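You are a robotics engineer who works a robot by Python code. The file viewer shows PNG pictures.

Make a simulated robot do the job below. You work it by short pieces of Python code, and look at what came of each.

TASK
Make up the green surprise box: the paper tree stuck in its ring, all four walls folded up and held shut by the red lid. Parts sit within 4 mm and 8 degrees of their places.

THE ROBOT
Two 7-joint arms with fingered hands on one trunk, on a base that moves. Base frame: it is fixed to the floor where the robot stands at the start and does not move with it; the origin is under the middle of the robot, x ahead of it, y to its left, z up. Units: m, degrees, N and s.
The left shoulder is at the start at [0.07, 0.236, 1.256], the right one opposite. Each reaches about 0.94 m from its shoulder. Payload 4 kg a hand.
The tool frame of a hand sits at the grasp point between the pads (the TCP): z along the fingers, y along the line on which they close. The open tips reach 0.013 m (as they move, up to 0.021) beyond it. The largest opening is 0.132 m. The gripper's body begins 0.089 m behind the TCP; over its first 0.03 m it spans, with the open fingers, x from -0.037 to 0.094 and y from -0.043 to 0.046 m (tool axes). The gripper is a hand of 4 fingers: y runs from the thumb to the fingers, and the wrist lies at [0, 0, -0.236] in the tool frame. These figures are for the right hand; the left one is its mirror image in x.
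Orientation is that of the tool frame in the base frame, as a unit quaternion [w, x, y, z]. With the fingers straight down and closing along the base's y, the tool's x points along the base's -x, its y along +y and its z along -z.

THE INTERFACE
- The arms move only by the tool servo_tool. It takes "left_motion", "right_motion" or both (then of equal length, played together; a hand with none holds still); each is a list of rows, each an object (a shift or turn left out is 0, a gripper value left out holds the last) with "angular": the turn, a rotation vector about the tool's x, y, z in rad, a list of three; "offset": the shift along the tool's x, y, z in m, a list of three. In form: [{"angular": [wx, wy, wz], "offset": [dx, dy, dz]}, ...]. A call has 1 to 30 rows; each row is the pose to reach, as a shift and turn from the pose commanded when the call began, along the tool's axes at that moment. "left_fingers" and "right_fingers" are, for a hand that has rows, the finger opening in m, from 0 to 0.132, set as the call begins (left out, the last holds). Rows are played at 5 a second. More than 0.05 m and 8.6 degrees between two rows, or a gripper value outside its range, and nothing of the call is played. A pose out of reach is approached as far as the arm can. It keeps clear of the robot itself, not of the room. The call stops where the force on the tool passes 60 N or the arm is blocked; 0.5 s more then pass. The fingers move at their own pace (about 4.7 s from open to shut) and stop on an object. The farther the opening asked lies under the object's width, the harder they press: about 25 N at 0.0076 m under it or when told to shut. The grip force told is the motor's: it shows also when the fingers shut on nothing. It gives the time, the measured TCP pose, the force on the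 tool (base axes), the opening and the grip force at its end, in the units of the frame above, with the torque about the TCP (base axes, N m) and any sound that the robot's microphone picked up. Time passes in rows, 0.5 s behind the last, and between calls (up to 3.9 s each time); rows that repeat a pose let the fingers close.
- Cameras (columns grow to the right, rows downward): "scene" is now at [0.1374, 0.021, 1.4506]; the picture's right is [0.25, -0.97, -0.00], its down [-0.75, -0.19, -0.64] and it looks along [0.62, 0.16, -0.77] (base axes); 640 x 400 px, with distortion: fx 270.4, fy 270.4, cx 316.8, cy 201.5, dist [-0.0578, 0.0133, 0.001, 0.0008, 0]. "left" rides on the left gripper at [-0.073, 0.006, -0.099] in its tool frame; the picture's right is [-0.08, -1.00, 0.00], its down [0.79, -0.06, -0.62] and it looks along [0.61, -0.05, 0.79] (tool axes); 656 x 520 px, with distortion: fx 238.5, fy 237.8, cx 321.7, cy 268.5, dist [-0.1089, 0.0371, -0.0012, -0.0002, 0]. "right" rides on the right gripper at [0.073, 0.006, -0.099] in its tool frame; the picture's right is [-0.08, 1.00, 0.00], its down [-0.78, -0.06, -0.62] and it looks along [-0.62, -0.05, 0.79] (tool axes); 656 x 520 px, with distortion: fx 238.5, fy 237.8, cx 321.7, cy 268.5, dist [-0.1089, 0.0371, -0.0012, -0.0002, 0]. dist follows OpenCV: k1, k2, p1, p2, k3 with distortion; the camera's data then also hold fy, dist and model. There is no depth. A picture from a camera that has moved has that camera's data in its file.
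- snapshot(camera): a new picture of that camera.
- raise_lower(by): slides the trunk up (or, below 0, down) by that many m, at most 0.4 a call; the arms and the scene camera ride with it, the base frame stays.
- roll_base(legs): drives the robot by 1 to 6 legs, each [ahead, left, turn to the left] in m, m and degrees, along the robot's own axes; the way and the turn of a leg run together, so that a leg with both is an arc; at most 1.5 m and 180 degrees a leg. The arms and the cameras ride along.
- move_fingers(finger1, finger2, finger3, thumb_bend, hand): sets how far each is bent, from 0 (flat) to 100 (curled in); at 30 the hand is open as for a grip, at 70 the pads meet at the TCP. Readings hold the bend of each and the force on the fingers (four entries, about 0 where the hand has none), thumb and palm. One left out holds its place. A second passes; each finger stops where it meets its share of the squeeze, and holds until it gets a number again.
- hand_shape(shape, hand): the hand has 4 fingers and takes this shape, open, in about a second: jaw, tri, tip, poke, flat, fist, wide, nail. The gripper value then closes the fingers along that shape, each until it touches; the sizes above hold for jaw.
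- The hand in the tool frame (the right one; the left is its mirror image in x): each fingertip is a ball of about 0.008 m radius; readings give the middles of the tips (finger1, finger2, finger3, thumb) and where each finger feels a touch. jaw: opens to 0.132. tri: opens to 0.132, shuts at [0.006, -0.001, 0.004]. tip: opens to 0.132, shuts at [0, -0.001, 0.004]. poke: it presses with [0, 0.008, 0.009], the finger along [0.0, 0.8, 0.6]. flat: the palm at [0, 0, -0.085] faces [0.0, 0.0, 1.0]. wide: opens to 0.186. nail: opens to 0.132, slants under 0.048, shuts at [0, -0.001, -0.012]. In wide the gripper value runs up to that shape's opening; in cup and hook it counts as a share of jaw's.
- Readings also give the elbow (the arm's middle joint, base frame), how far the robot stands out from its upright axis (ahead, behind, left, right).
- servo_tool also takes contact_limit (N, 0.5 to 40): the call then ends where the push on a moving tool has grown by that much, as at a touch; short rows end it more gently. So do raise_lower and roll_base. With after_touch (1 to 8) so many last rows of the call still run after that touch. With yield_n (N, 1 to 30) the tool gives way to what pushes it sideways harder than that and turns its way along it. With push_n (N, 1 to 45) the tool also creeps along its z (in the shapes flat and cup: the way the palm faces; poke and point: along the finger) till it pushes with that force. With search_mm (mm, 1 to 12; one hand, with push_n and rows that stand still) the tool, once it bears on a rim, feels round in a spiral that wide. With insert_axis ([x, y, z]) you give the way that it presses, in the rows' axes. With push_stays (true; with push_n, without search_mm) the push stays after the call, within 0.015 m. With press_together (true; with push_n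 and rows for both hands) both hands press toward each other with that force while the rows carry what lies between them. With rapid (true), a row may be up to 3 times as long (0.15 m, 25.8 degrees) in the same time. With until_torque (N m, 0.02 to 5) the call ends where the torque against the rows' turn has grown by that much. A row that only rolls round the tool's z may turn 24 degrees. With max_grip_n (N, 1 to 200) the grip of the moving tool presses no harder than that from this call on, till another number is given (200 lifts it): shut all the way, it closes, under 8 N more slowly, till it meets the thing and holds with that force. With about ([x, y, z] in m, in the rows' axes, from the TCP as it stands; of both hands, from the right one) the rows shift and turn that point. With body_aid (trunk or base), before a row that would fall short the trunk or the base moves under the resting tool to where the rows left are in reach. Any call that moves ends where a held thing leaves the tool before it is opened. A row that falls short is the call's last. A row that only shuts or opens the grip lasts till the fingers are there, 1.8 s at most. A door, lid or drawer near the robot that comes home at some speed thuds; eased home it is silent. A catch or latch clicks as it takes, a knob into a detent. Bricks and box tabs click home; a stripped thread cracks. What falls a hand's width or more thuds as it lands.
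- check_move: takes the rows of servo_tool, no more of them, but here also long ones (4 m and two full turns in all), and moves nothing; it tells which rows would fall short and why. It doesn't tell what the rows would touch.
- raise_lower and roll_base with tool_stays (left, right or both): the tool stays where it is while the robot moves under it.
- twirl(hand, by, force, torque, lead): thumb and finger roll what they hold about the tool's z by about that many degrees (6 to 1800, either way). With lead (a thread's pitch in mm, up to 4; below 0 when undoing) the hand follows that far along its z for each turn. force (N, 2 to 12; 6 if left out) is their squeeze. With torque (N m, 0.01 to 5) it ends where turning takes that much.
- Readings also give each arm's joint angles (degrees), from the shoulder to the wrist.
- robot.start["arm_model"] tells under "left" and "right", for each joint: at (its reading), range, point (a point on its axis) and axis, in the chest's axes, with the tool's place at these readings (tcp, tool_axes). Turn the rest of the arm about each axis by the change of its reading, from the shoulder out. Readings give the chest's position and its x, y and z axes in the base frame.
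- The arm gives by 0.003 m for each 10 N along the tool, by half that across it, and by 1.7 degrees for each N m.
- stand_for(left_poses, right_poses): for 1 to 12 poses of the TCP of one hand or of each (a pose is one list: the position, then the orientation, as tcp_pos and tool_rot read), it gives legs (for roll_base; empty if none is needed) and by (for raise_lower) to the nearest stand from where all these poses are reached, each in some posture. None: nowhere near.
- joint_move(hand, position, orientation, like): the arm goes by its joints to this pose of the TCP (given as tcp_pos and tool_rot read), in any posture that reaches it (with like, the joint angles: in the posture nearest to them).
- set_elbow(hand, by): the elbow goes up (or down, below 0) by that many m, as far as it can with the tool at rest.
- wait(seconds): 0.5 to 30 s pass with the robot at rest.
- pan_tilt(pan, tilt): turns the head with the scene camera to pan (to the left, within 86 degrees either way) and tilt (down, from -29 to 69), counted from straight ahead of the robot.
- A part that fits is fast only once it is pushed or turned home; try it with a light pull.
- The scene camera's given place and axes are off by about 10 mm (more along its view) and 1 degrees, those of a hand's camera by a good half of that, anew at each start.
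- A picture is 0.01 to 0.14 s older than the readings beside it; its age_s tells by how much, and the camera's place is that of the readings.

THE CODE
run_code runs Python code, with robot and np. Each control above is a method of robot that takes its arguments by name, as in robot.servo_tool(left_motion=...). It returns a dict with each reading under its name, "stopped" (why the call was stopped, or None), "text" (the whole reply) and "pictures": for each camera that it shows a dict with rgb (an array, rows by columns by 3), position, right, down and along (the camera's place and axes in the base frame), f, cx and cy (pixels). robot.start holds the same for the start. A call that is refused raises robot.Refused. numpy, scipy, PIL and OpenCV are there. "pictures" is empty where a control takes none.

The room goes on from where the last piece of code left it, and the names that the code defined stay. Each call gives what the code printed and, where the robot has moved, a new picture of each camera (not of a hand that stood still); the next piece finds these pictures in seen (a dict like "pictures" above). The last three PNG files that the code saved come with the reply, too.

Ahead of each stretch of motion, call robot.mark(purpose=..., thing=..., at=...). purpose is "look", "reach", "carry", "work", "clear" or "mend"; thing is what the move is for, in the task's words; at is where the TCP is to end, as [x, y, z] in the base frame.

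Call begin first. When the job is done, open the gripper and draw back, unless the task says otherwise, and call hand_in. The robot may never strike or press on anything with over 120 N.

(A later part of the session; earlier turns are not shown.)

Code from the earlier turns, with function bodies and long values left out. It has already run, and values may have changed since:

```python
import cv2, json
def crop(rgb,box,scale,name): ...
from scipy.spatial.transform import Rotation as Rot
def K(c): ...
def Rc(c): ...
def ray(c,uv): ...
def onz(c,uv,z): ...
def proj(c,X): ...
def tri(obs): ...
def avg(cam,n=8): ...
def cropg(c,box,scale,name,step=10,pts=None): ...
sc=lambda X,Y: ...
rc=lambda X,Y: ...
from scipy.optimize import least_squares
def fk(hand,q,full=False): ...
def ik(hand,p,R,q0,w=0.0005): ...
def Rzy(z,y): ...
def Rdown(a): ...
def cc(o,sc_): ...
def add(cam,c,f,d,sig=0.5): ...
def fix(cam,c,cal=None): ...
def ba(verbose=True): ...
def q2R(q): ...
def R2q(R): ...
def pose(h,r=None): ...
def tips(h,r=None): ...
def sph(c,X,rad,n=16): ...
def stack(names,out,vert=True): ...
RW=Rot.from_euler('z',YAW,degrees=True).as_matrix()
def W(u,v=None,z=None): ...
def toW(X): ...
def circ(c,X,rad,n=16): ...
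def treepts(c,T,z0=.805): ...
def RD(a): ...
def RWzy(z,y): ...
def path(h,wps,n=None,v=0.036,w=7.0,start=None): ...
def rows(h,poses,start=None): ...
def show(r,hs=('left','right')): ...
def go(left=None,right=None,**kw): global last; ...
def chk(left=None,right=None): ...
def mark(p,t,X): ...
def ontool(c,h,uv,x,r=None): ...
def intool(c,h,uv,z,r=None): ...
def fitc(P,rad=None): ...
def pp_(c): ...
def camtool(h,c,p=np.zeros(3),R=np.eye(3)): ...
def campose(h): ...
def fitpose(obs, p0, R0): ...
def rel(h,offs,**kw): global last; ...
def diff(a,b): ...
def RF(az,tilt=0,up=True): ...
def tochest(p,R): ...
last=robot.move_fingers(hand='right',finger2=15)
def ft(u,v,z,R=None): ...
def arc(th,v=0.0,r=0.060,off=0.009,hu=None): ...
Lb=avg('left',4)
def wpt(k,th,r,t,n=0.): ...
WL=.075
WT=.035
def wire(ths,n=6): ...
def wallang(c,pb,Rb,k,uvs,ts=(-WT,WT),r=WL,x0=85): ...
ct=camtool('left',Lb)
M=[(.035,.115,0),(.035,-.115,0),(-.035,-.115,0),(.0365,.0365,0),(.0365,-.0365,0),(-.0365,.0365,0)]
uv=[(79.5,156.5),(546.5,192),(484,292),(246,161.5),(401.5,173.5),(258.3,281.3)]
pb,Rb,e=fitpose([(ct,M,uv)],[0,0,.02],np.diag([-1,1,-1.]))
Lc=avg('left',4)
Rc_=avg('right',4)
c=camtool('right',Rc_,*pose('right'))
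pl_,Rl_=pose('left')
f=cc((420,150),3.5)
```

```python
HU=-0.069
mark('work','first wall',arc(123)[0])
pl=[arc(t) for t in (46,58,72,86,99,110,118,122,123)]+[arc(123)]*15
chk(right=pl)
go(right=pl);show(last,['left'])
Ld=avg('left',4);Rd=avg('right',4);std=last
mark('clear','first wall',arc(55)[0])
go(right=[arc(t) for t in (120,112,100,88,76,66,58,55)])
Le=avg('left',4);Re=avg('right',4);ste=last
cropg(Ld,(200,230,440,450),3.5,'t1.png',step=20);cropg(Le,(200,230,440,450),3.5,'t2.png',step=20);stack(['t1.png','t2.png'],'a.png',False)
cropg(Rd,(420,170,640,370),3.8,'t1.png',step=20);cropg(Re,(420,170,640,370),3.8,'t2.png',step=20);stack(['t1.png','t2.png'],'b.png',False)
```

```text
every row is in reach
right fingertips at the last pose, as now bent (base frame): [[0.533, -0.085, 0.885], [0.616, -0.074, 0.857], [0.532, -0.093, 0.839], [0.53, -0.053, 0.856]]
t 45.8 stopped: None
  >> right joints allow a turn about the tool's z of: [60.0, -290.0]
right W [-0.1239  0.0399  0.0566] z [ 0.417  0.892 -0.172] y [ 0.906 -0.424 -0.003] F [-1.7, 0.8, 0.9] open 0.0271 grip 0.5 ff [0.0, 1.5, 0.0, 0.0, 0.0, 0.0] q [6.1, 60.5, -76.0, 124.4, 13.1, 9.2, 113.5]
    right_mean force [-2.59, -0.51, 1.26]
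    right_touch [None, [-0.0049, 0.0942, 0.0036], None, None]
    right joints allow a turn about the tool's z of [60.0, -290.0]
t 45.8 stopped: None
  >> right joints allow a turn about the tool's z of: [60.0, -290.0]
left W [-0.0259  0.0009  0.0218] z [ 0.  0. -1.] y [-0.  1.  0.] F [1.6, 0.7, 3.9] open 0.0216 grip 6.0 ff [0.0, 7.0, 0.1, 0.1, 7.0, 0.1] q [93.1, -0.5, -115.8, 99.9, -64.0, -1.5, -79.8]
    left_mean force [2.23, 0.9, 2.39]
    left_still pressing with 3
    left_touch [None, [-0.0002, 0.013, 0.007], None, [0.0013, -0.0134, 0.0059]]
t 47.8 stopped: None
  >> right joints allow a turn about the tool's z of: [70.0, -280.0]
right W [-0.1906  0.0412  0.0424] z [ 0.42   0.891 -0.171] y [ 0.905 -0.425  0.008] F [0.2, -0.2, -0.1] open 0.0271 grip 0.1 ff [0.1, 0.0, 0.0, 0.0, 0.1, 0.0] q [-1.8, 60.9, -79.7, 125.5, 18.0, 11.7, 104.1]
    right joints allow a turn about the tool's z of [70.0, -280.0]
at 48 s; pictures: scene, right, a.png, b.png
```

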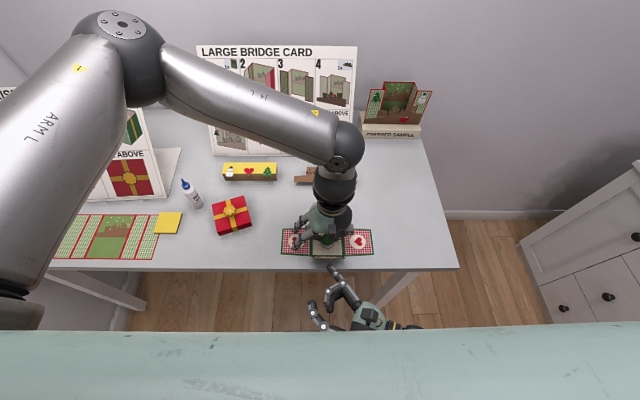

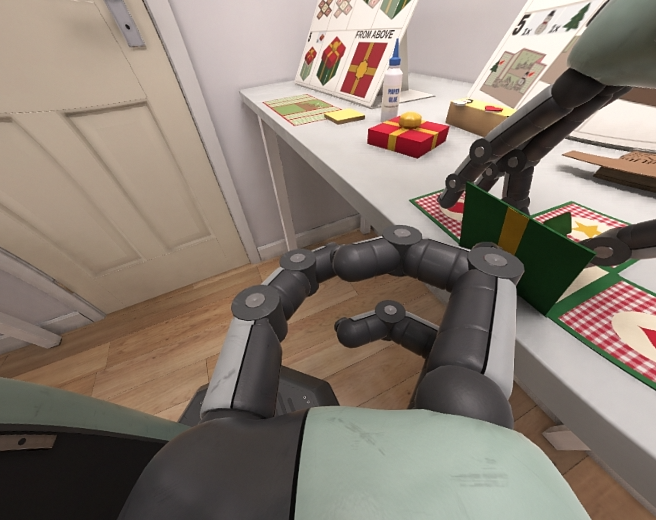

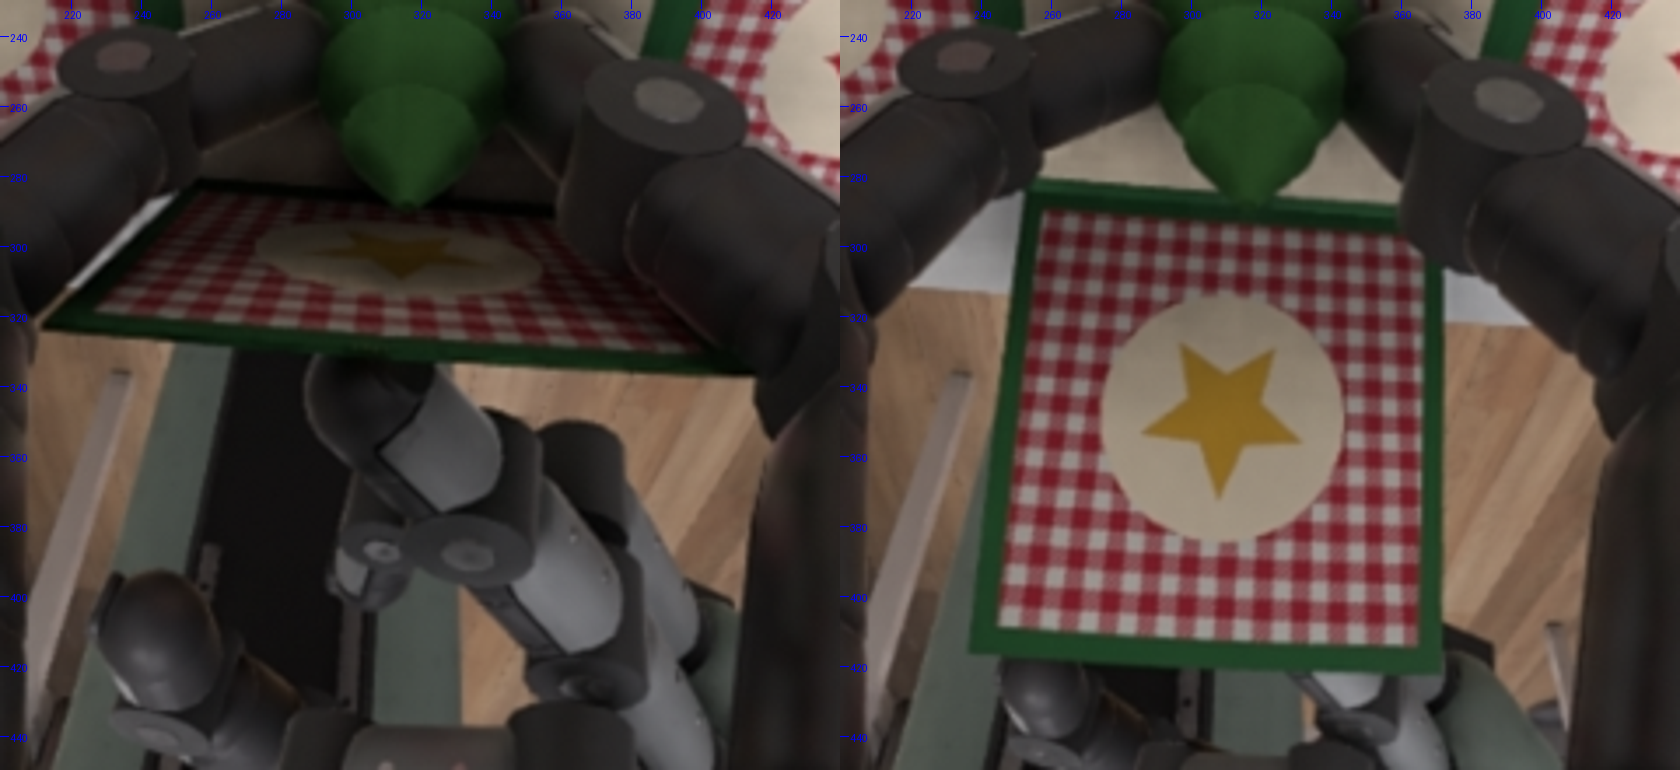

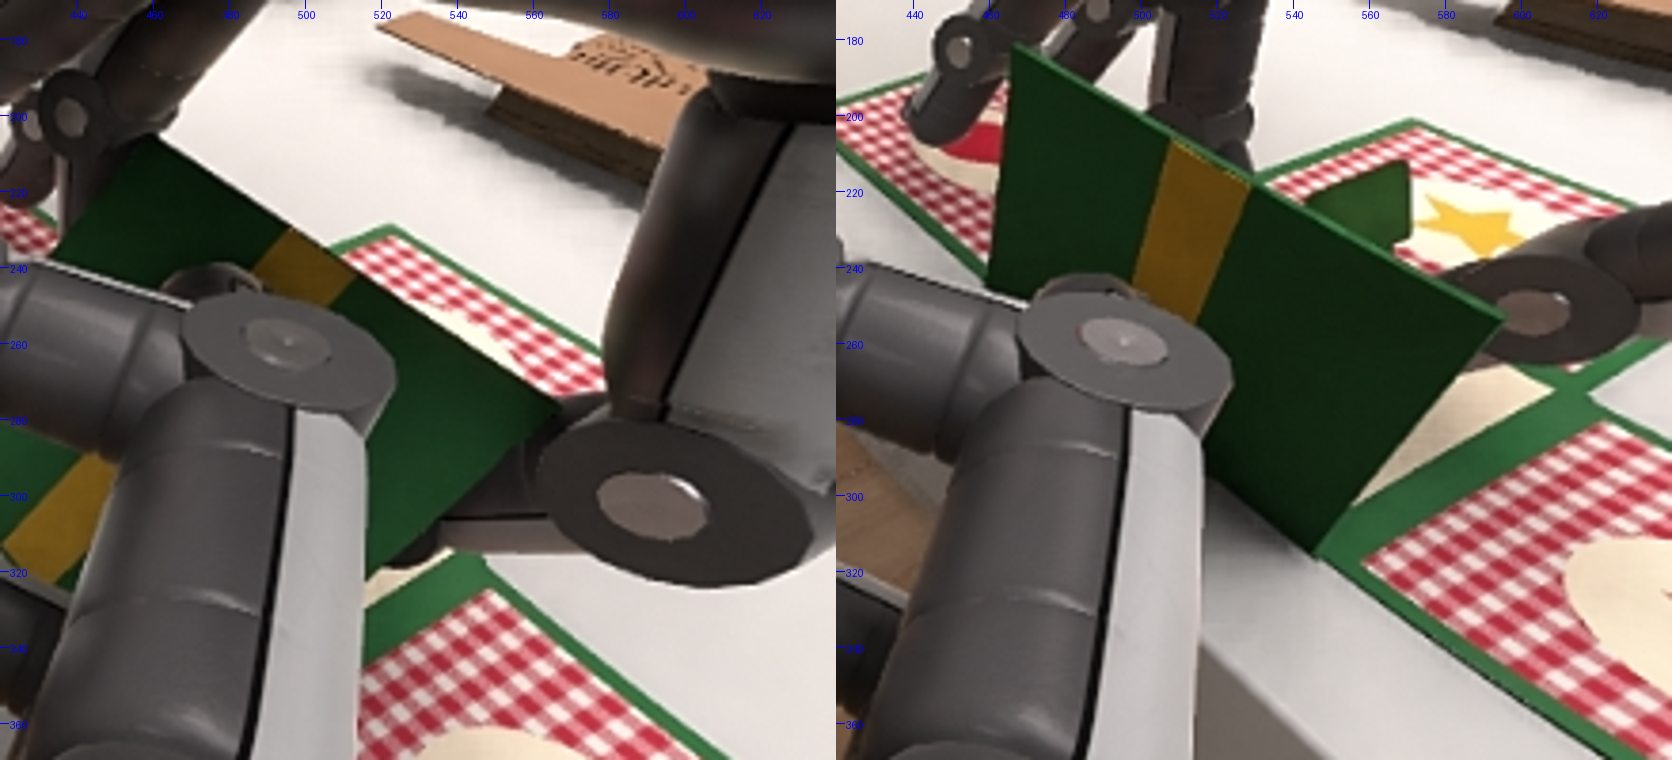

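```python
cropg(Le,(70,140,570,310),3.5,'a.png',step=20)
def track(A,B,pts,win=15):
    a=cv2.cvtColor(A['rgb'],cv2.COLOR_RGB2GRAY);b=cv2.cvtColor(B['rgb'],cv2.COLOR_RGB2GRAY)
    q,st_,er=cv2.calcOpticalFlowPyrLK(a,b,np.array(pts,np.float32).reshape(-1,1,2),None,winSize=(win,win),maxLevel=2);return q[:,0]
uv0=uv
f=cc((200,230),3.5)
uve=track(Lb,Le,uv0);pb,Rb,e=fitpose([(ct,M,uve)],[0,0,.02],np.diag([-1,1,-1.]));print(pb.round(4),Rb.round(3),e)
print(wallang(ct,pb,Rb,2,[f(967-840,651),f(1443-840,675)]))
uvd=track(Lb,Ld,uv0);pb2,Rb2,e=fitpose([(ct,M[:5],uvd[:5])],[0,0,.02],np.diag([-1,1,-1.]));print(pb2.round(4),Rb2.round(3),e)
print(wallang(ct,pb2,Rb2,2,[f(38,329)],ts=[-WT],x0=115))
c=camtool('right',Re,*pose('right'));pl_,Rl_=pose('left');f=cc((420,170),3.8)
print(wallang(c,pl_+Rl_@pb,Rl_@Rb,2,[f(1015-836,42),f(1507-836,316)],x0=65))
```

```text
[ 0.0024 -0.0007  0.0211] [[-1.    -0.02   0.002]
 [-0.02   1.    -0.007]
 [-0.002 -0.007 -1.   ]] [ 0.4  0.8  0.5 -0.8 -2.4  1.1 -0.3 -0.5  1.4 -0.8 -0.6  0.5]
(np.float64(65.9), array([3.2, 2.3, 1.8, 0.1]))
[ 0.0023 -0.0007  0.0207] [[-1.    -0.022 -0.003]
 [-0.022  1.    -0.007]
 [ 0.003 -0.007 -1.   ]] [ 0.2  1.1  0.3 -1.  -2.6  2.  -0.4 -0.6  1.5 -1.1]
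(np.float64(121.9), array([2.9, 0. ]))
(np.float64(66.9), array([0. , 0.4, 1.4, 2. ]))
at 48 s; pictures: a.png
```

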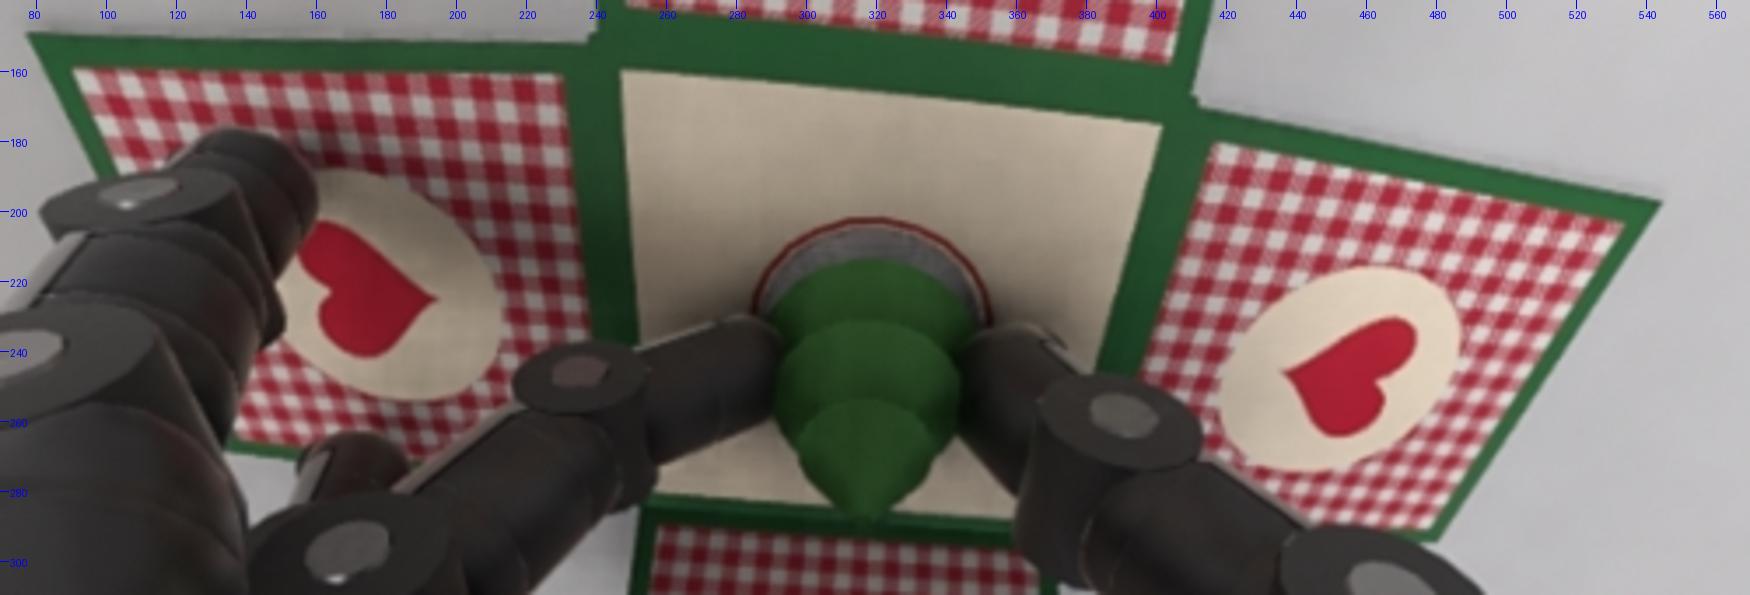

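```python
def ease(n):
    sp=np.ones(n);sp[0]=sp[-1]=.35;sp[1]=sp[-2]=.75;return np.cumsum(sp)/sp.sum()
def turn(h,C,ang,n,lift=.002,shift=np.zeros(3),dz_end=0.):
    p,R=pose(h);out=[(p+[0,0,lift],R)]
    for t in ease(n):
        Z=Rot.from_euler('z',ang*t,degrees=True).as_matrix();out.append((C+Z@(p-C)+[0,0,lift]+t*np.array(shift),Z@R))
    out.append((out[-1][0]-[0,0,lift-dz_end],out[-1][1]));return out
def pad(pl,n): return pl+[pl[-1]]*(n-len(pl))
pl_,Rl_=pose('left');C=pl_+Rl_@pb;print(toW(C))
L=turn('left',C,181,24)
Rr=pad([arc(50,r=.062),arc(35,r=.066),arc(15,r=.068),ft(-0.137,0,-0.012),ft(-0.136,0,-0.02)],len(L))
chk(left=L,right=Rr)
mark('carry','green surprise box',L[-1][0])
go(left=L,right=Rr)
rel('left',[(0,0,0)]*2,push_n=3,push_stays=True)
```

```text
[-0.02847094  0.00010024  0.00080923]
left hand would fall short: row 25, 26 (row 25: the arm would meet the robot's body; short by 0.0 m and 67.0 degrees; another posture of the arm reaches the last pose; with body_aid the robot looks for a place from which the rows are in reach)
left fingertips at the last pose, as now bent (base frame): [[0.628, -0.153, 0.817], [0.633, -0.088, 0.816], [0.672, -0.139, 0.818], [0.623, -0.051, 0.817]]
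right fingertips at the last pose, as now bent (base frame): [[0.443, -0.108, 0.808], [0.526, -0.096, 0.78], [0.442, -0.116, 0.763], [0.44, -0.077, 0.78]]
t 53.2 stopped: None
  >> left joints allow a turn about the tool's z of: [270.0, -70.0]
  >> right joints allow a turn about the tool's z of: [70.0, -280.0]
left W [-0.0316 -0.0012  0.0226] z [-0.004  0.    -1.   ] y [ 0.016 -1.    -0.001] F [-0.6, 0.8, 1.8] open 0.0216 grip 5.8 ff [0.1, 5.3, 0.0, 0.0, 6.1, 0.0] q [87.6, 1.7, -108.7, 99.5, -71.7, -5.4, 98.9]
    left_touch [None, [0.0005, 0.0133, 0.0066], None, [0.001, -0.0133, 0.0062]]
    left joints allow a turn about the tool's z of [270.0, -70.0]
right W [-0.2175  0.0409 -0.0198] z [ 0.417  0.892 -0.176] y [ 0.906 -0.424 -0.002] F [0.6, 0.0, 1.5] open 0.0271 grip 0.0 ff [0.1, 0.1, 0.0, 0.0, 0.0, 0.0] q [-3.6, 55.9, -82.9, 114.6, 20.7, 18.4, 102.9]
    right joints allow a turn about the tool's z of [70.0, -280.0]
t 53.8 stopped: None
  >> left joints allow a turn about the tool's z of: [270.0, -70.0]
left W [-0.0315 -0.0012  0.0225] z [-0.004  0.    -1.   ] y [ 0.016 -1.    -0.001] F [-0.4, 1.2, 2.1] open 0.0216 grip 6.0 ff [0.1, 5.4, 0.0, 0.1, 6.2, 0.1] q [87.6, 1.7, -108.7, 99.4, -71.7, -5.3, 98.8]
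    left_mean force [-0.77, 0.55, 3.04]
    left_still pressing with 3
    left_touch [None, [0.0011, 0.0129, 0.0055], None, [0.0015, -0.013, 0.006]]
    left joints allow a turn about the tool's z of [270.0, -70.0]
at 54 s; pictures: scene, right, left
```

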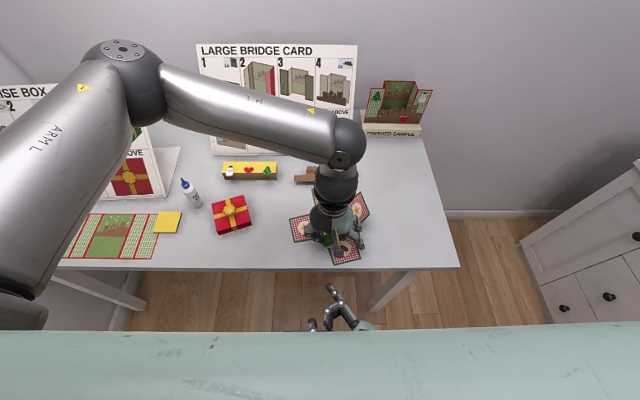

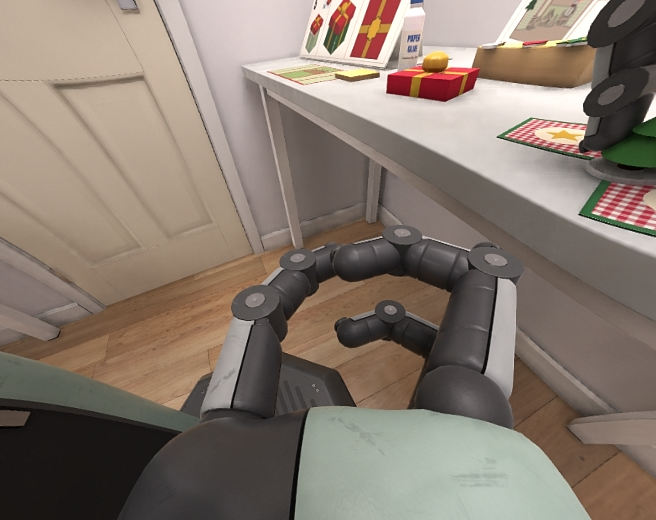

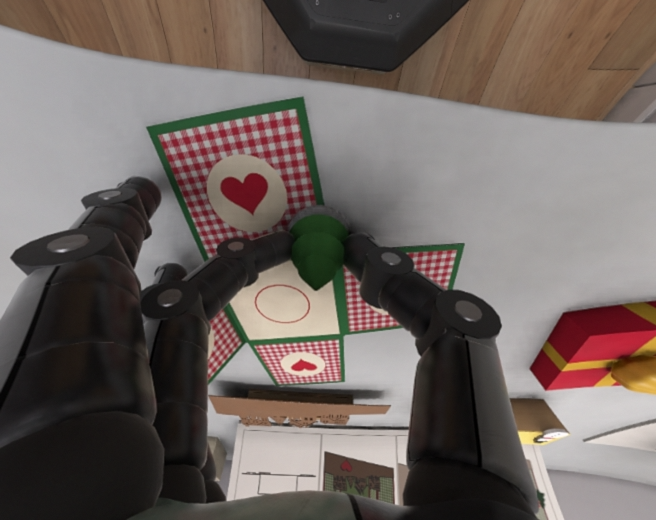

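```python
Lf=avg('left',6);Rf=avg('right',6);Sf=avg('scene',6);stf=last
cropg(Lf,(130,80,480,400),3.5,'a.png',step=20);cropg(Rf,(486,80,656,250),6,'b.png');cropg(Sf,(280,170,385,275),10,'c.png')
```

```text
at 54 s; pictures: a.png, b.png, c.png
```

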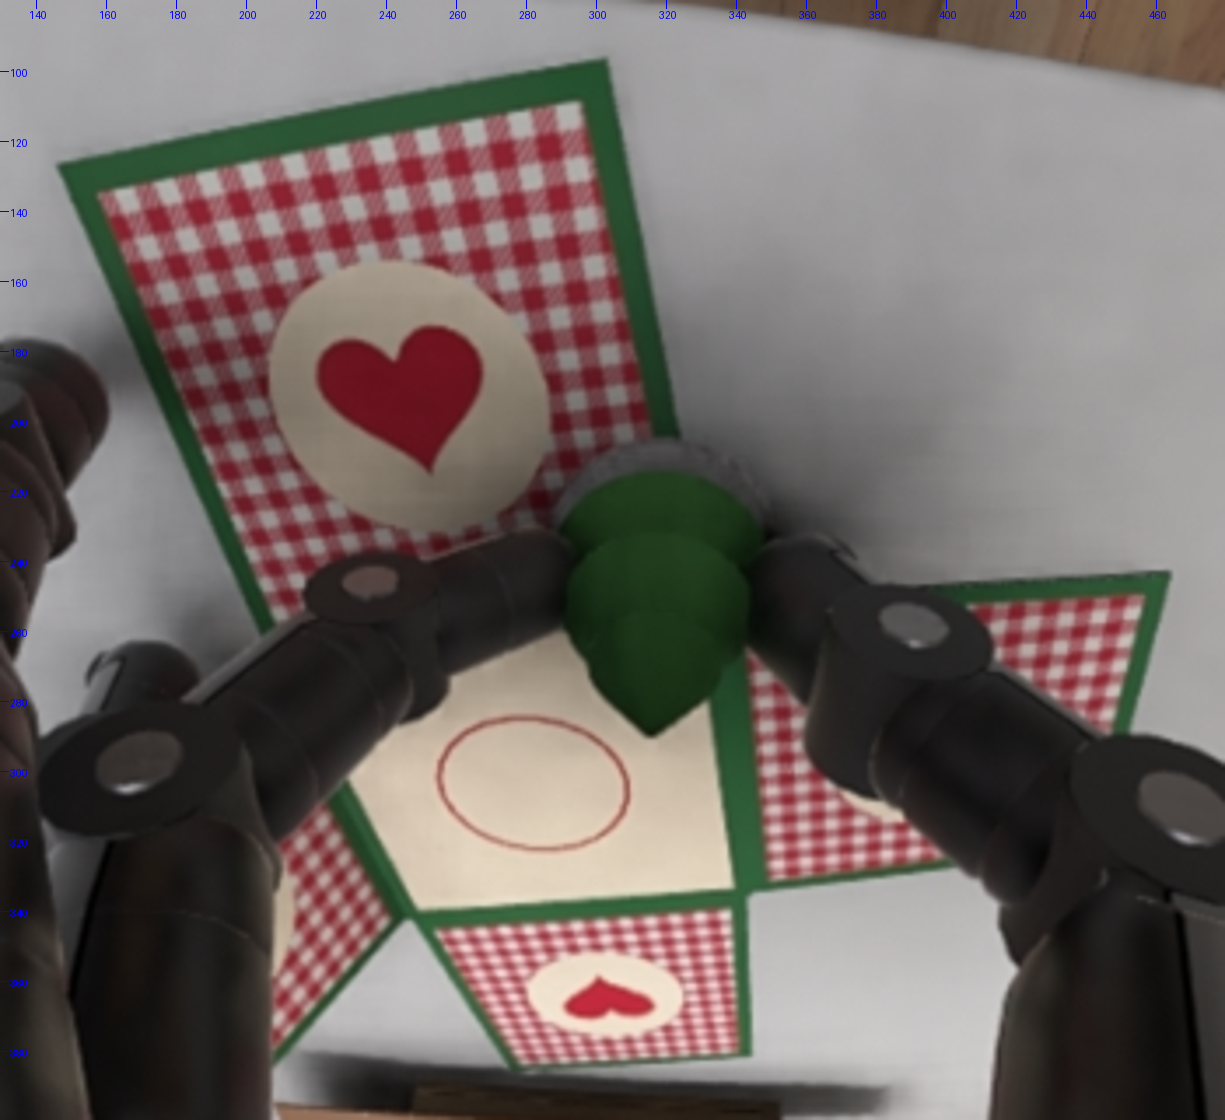

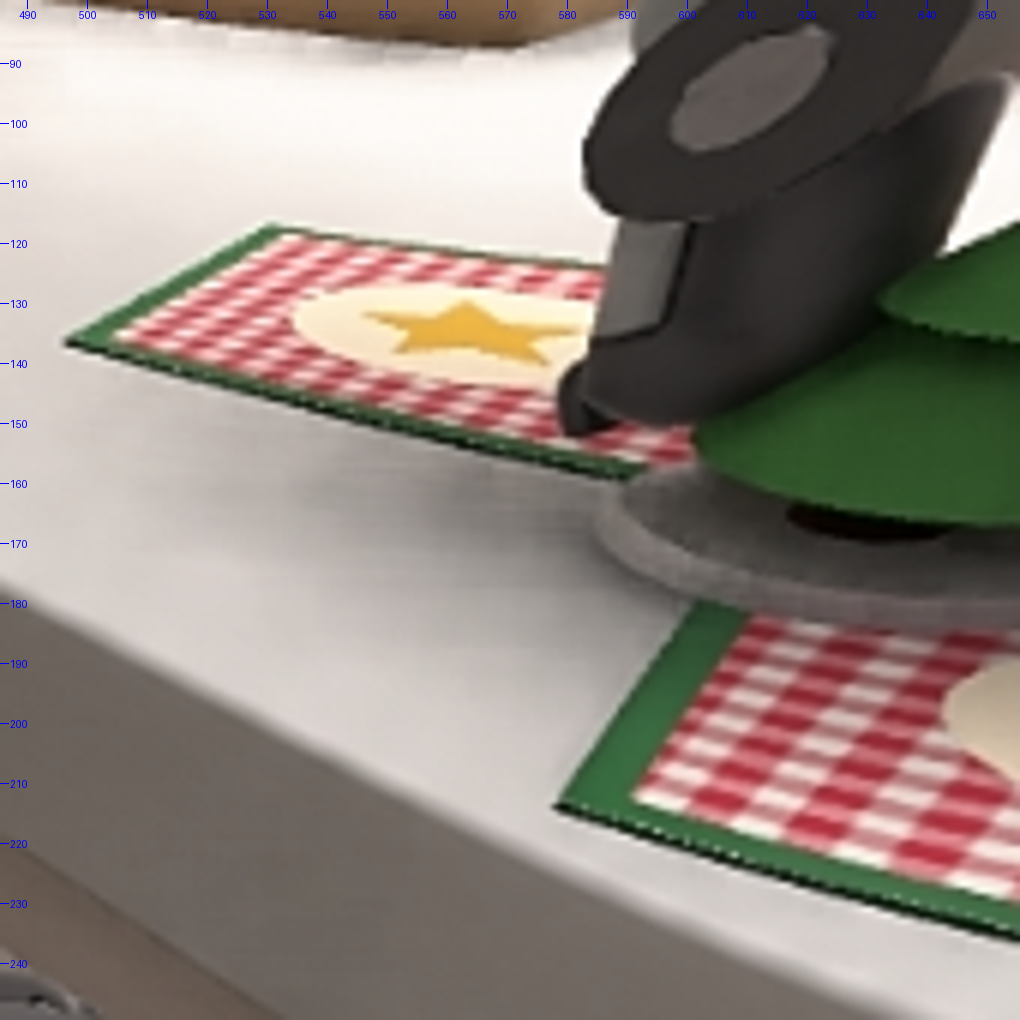

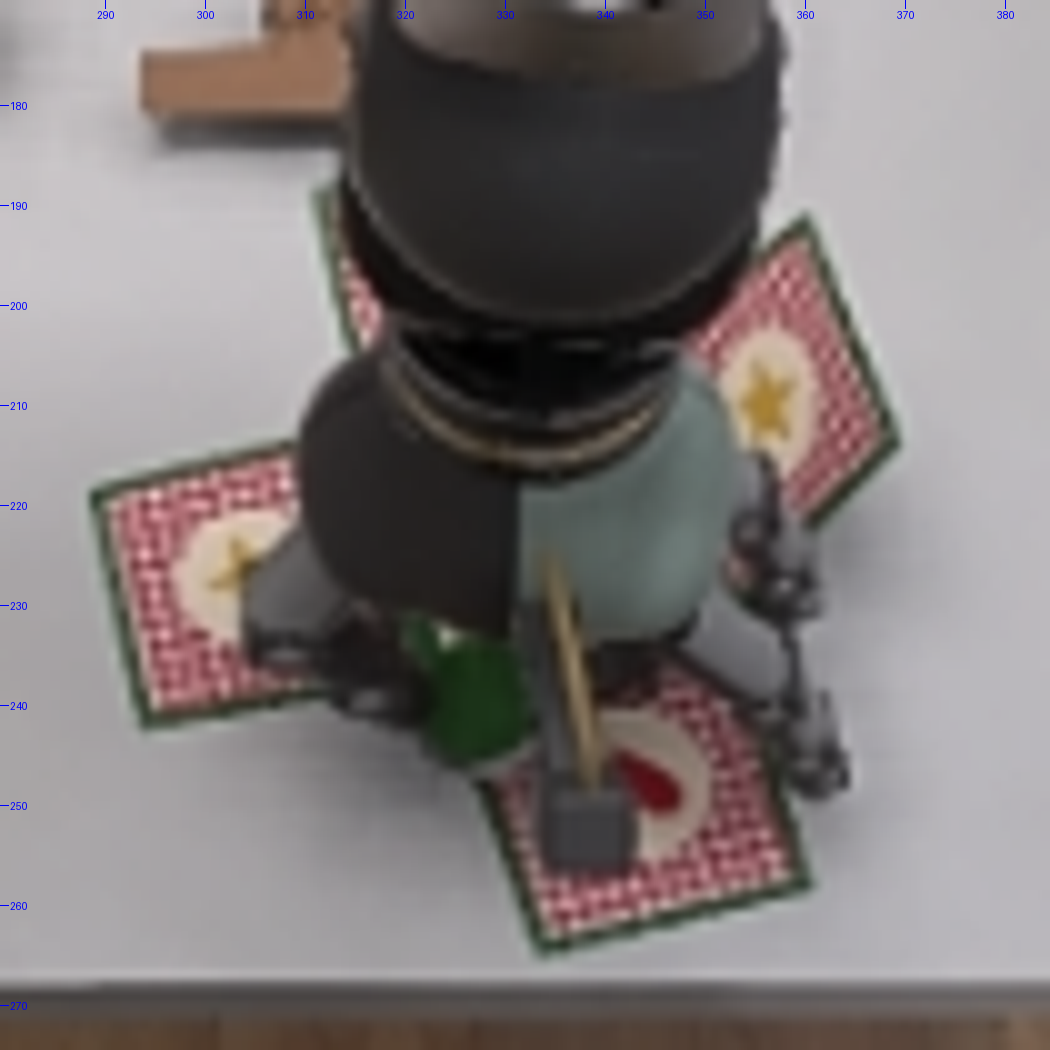

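```python
mark('mend','paper tree',pose('left')[0]+[0,0,.008])
rel('left',[(0,0,-.002),(0,0,-.005),(0,0,-.008),(0,0,-.010)])
Lg=avg('left',6);Rg=avg('right',6);stg=last
cropg(Lg,(130,80,480,400),3.5,'a.png',step=20);cropg(Rg,(486,80,656,250),5,'b.png')
```

```text
t 55.0 stopped: None
  >> left joints allow a turn about the tool's z of: [260.0, -70.0]
left W [-0.0287 -0.0009  0.0323] z [-0.002 -0.002 -1.   ] y [ 0.012 -1.     0.002] F [0.0, -0.5, -0.2] open 0.0215 grip 5.8 ff [0.0, 5.2, 0.0, 0.0, 5.2, 0.0] q [91.0, 1.2, -110.7, 100.7, -69.3, -2.8, 100.3]
    left_touch [None, [0.0013, 0.0119, 0.006], None, [0.0016, -0.0128, 0.0051]]
    left joints allow a turn about the tool's z of [260.0, -70.0]
at 55 s; pictures: scene, left, a.png, b.png
```

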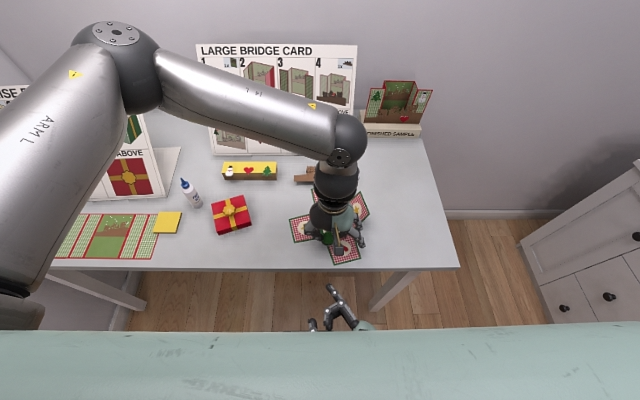

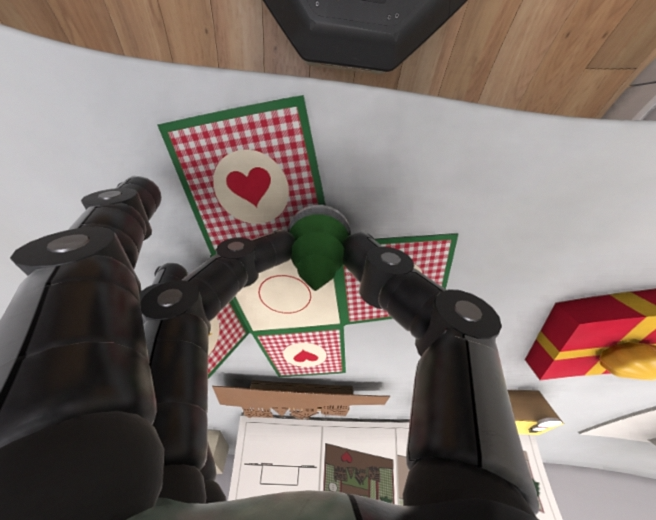

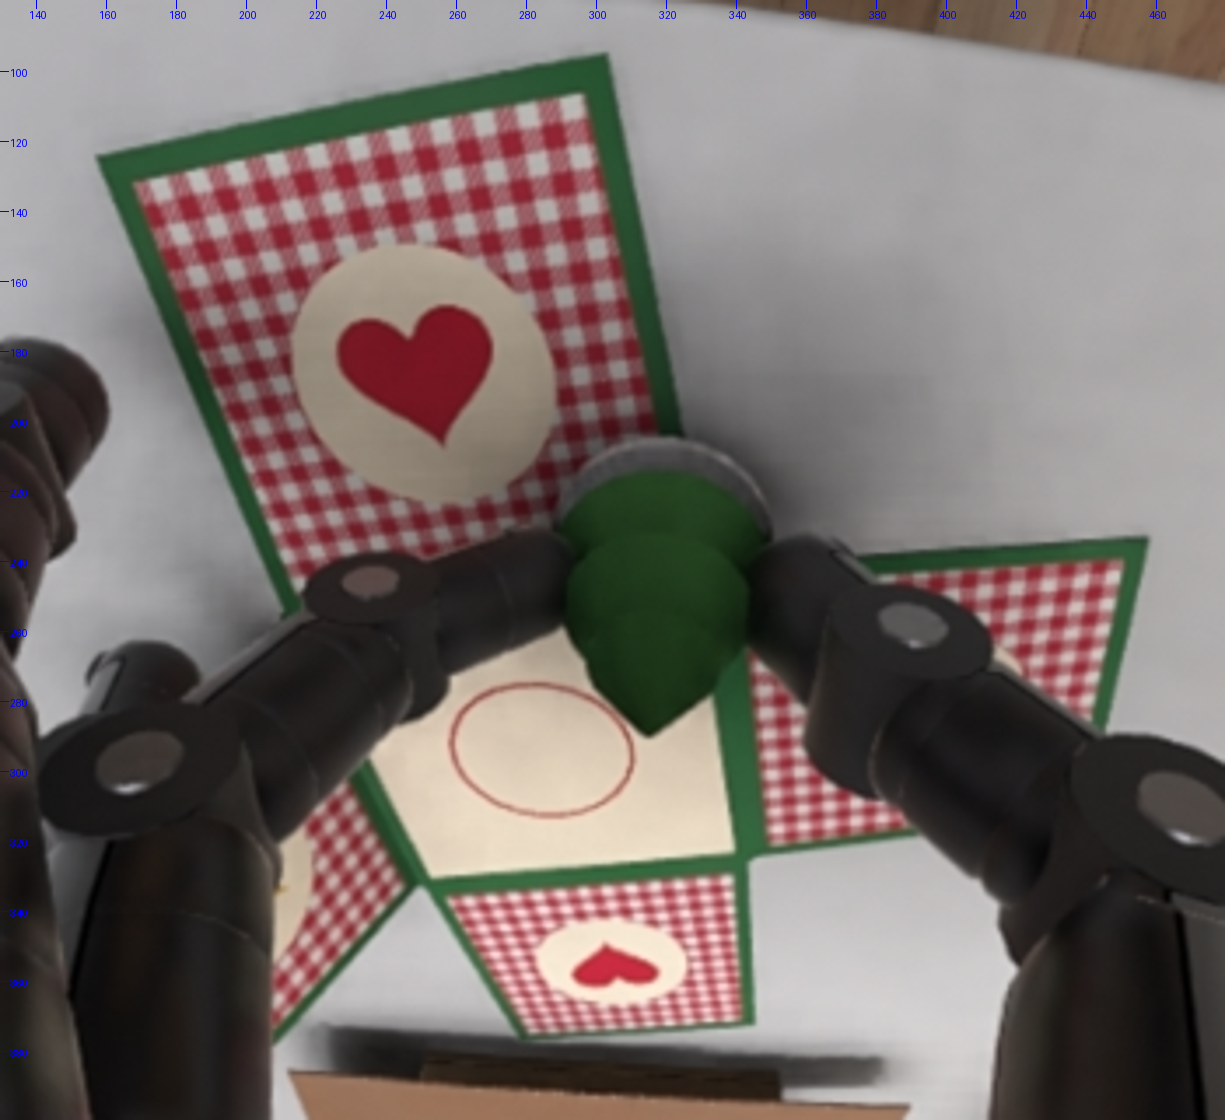

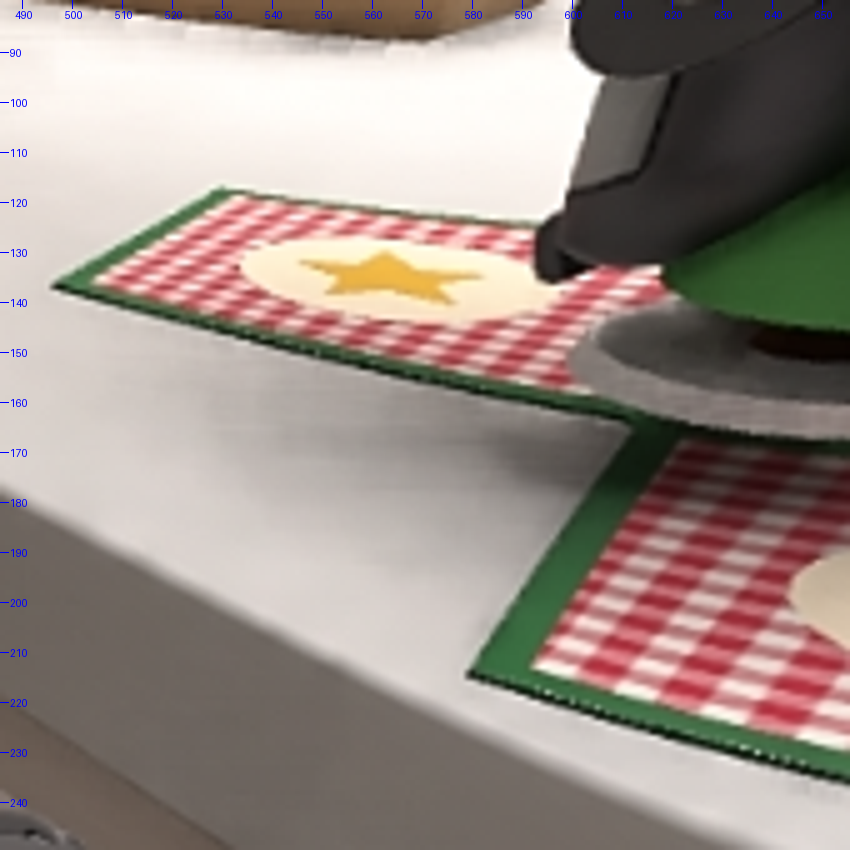

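```python
f=cc((130,80),3.5)
# box frame as at the start: wall 2 is the folded one, wall 1 is now near, wall 0 left, wall 3 far
M=[(-.035,.115,0),(.035,.115,0),(.115,.035,0),(.035,-.115,0),(-.035,-.115,0),(.0365,-.0365,0),(-.0365,-.0365,0)]
uv=[f(*a) for a in[(95,156),(608,53),(1149,537),(755,1024),(524,1040),(735,852),(428,879)]]
p,R=pose('left');Rg0=R.T@RW@Rot.from_euler('z',105,degrees=True).as_matrix()
pb,Rb,e=fitpose([(ct,M,uv)],[.05,.02,.03],Rg0);print(pb.round(4),e)
Cb=p+R@pb;RB=R@Rb
def yawW(R): m=RW.T@R;return np.degrees(np.arctan2(m[1,0],m[0,0]))
yb=yawW(RB);print(toW(Cb).round(4),yb,toW(campose('left')[0]))
cS=fix('scene',Sf);f2=cc((280,170),10);print('wall1',wallang(cS,Cb,RB,2,[f2(903,442),f2(807,212)],x0=65))
Rn=RD(yb);G=Cb-Rn@np.array([.0024,-.0005,0])+[0,0,.035]
pl=path('left',[(p+[-.002,0,.004],RD(250)),(p*.8+G*.2+[0,0,.008],RD(200)),(G,Rn)],n=24)
chk(left=pl)
mark('mend','paper tree',G)
go(left=pl)
Lh=avg('left',6);cropg(Lh,(70,120,570,360),3.2,'a.png',step=20)
```

```text
[0.0586 0.0207 0.0309] [-0.1  0.1 -0.  -0.1 -0.3  0.2  0.2  0.1 -0.9  0.1  0.5 -0.   0.6 -0.3]
[ 0.0301 -0.0209  0.0013] 102.98516647489419 [-0.02663921  0.00148753  0.03088269]
wall1 (np.float64(62.0), array([ 0.2, -1.5,  0.1, -1.7]))
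every row is in reach
left fingertips at the last pose, as now bent (base frame): [[0.675, 0.008, 0.83], [0.684, -0.057, 0.83], [0.635, -0.015, 0.831], [0.701, -0.091, 0.831]]
t 60.3 stopped: None
  >> left joints allow a turn about the tool's z of: [120.0, -250.0]
left W [ 0.0315 -0.0183  0.0351] z [-0.002  0.002 -1.   ] y [-0.231  0.973  0.002] F [-0.4, 0.0, 0.6] open 0.0215 grip 6.2 ff [0.0, 5.2, 0.0, 0.1, 5.3, 0.1] q [103.4, -8.2, -126.9, 90.2, -51.2, 13.2, -67.4]
    left_touch [None, [0.0009, 0.0127, 0.0056], None, [0.0003, -0.0128, 0.0053]]
    left joints allow a turn about the tool's z of [120.0, -250.0]
at 60 s; pictures: scene, left, a.png
```

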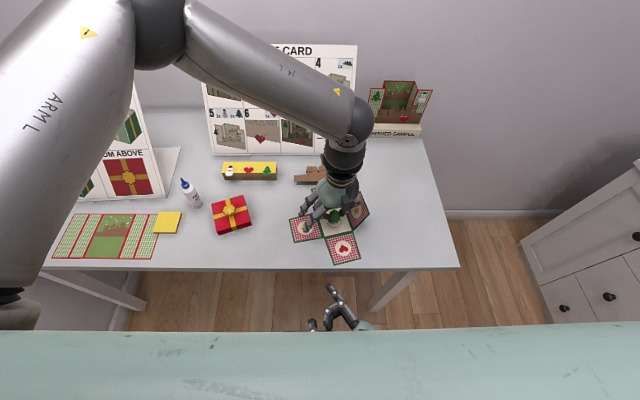

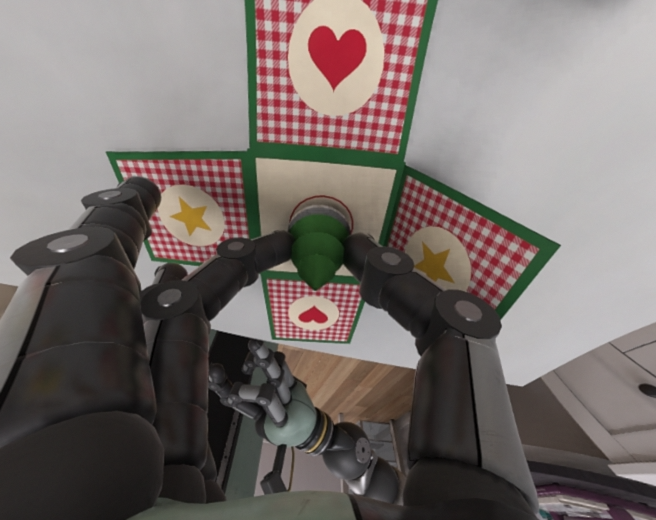

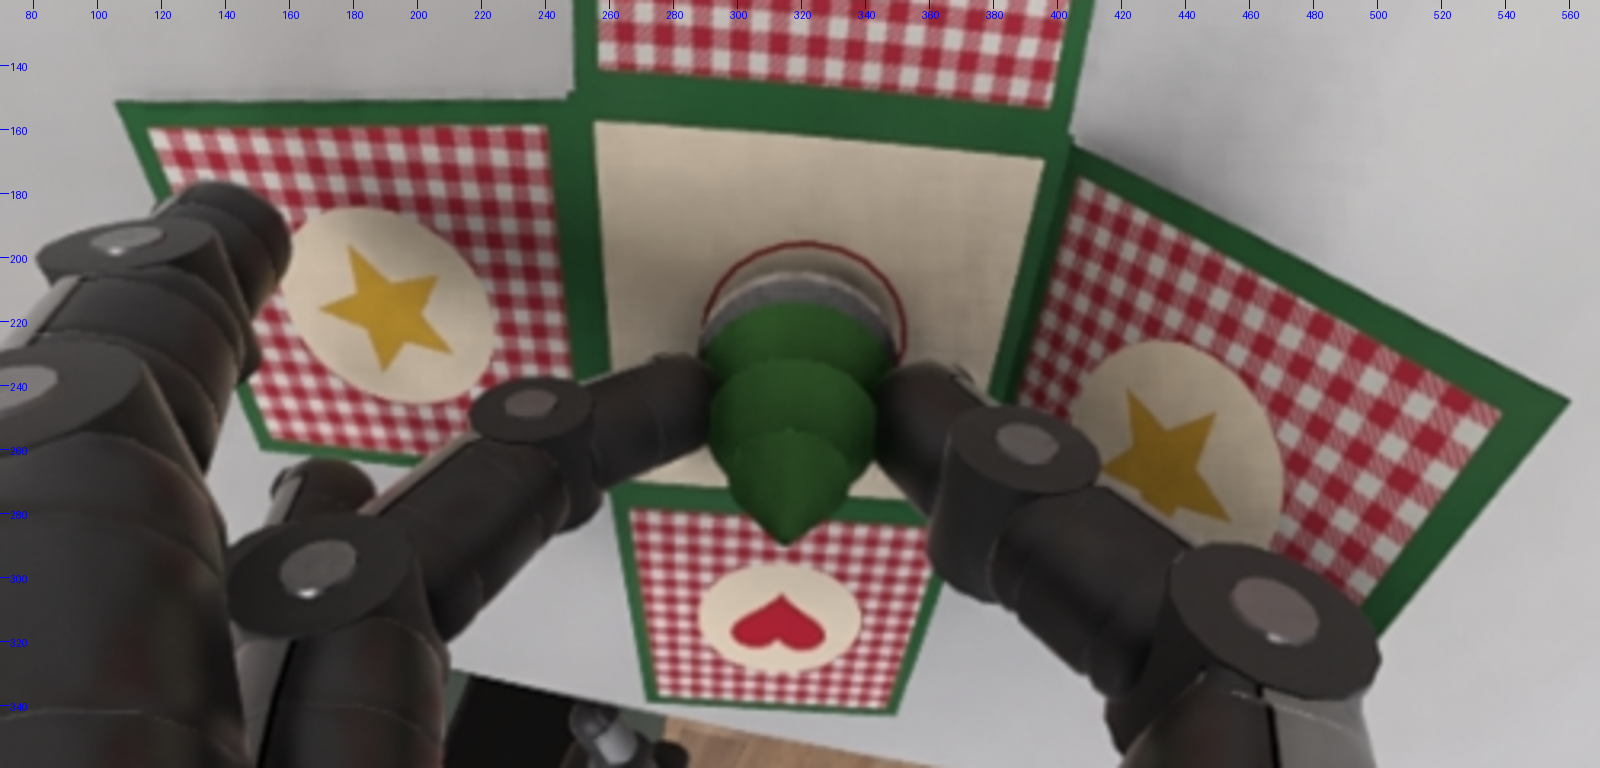

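```python
f=cc((70,120),3.2)
M=[(.035,.115,0),(-.035,.115,0),(-.115,.035,0),(-.115,-.035,0),(.0365,.0365,0),(.0365,-.0365,0)]
uv=[f(*a) for a in[(113,101),(259,450),(645,701),(897,716),(593,121),(1045,159)]]
pb,Rb,e=fitpose([(ct,M,uv)],[0,0,.03],np.diag([-1,1,-1.]));print(pb.round(4),Rb.round(3),e)
print('wall1',wallang(ct,pb,Rb,3,[f(1573,401)],ts=[WT],x0=65))
d=pb[:2]-np.array([.0024,.0001]);print(d)
assert np.abs(d).max()<.005
dz=pb[2]-.0222
mark('mend','paper tree',pose('left')[0]-[0,0,dz])
rel('left',[(*(d*.7),.003),(*d,.008),(*d,dz-.0008)])
rel('left',[(0,0,0)]*16,push_n=12,max_grip_n=10)
print(last['left_fingertips'])
Li=avg('left',4);cropg(Li,(230,150,410,310),6,'a.png')
```

```text
[ 0.0039 -0.0014  0.0348] [[-1.    -0.009  0.004]
 [-0.009  1.    -0.001]
 [-0.004 -0.001 -1.   ]] [ 0.   0.2  0.4  0.3  0.1  0.3 -0.8 -0.2 -0.2 -0.6  0.3  0.1]
wall1 (np.float64(61.7), array([0. , 0.1]))
[ 0.00153212 -0.00148302]
t 61.4 stopped: None
  >> left joints allow a turn about the tool's z of: [120.0, -250.0]
left W [ 0.0295 -0.0194  0.0242] z [-0.004  0.    -1.   ] y [-0.232  0.973  0.001] F [-1.1, -0.3, 0.2] open 0.0215 grip 6.5 ff [0.0, 5.2, 0.0, 0.0, 5.3, 0.0] q [100.1, -7.3, -124.6, 88.8, -54.3, 10.7, -69.3]
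    left_touch [None, [0.0016, 0.0132, 0.0064], None, [0.0014, -0.0138, 0.0053]]
    left joints allow a turn about the tool's z of [120.0, -250.0]
t 64.7 stopped: None
  >> left joints allow a turn about the tool's z of: [120.0, -250.0]
left W [ 0.0285 -0.0202  0.0198] z [ 0.     0.004 -1.   ] y [-0.232  0.973  0.004] F [0.1, 1.1, 11.9] open 0.0226 grip 4.9 ff [0.1, 9.3, 0.1, 0.1, 7.6, 0.1] q [99.8, -7.6, -124.9, 88.3, -54.2, 10.6, -69.5]
    left_mean force [0.06, 1.14, 11.11]
    left_touch [None, [0.0017, 0.0142, 0.007], None, [0.0013, -0.0129, 0.0071]]
    left joints allow a turn about the tool's z of [120.0, -250.0]
[[-0.023, 0.0918, -0.0042], [0.0006, 0.0181, 0.0046], [0.0232, 0.0894, -0.0043], [0.001, -0.0186, 0.0033]]
at 65 s; pictures: scene, left, a.png
```

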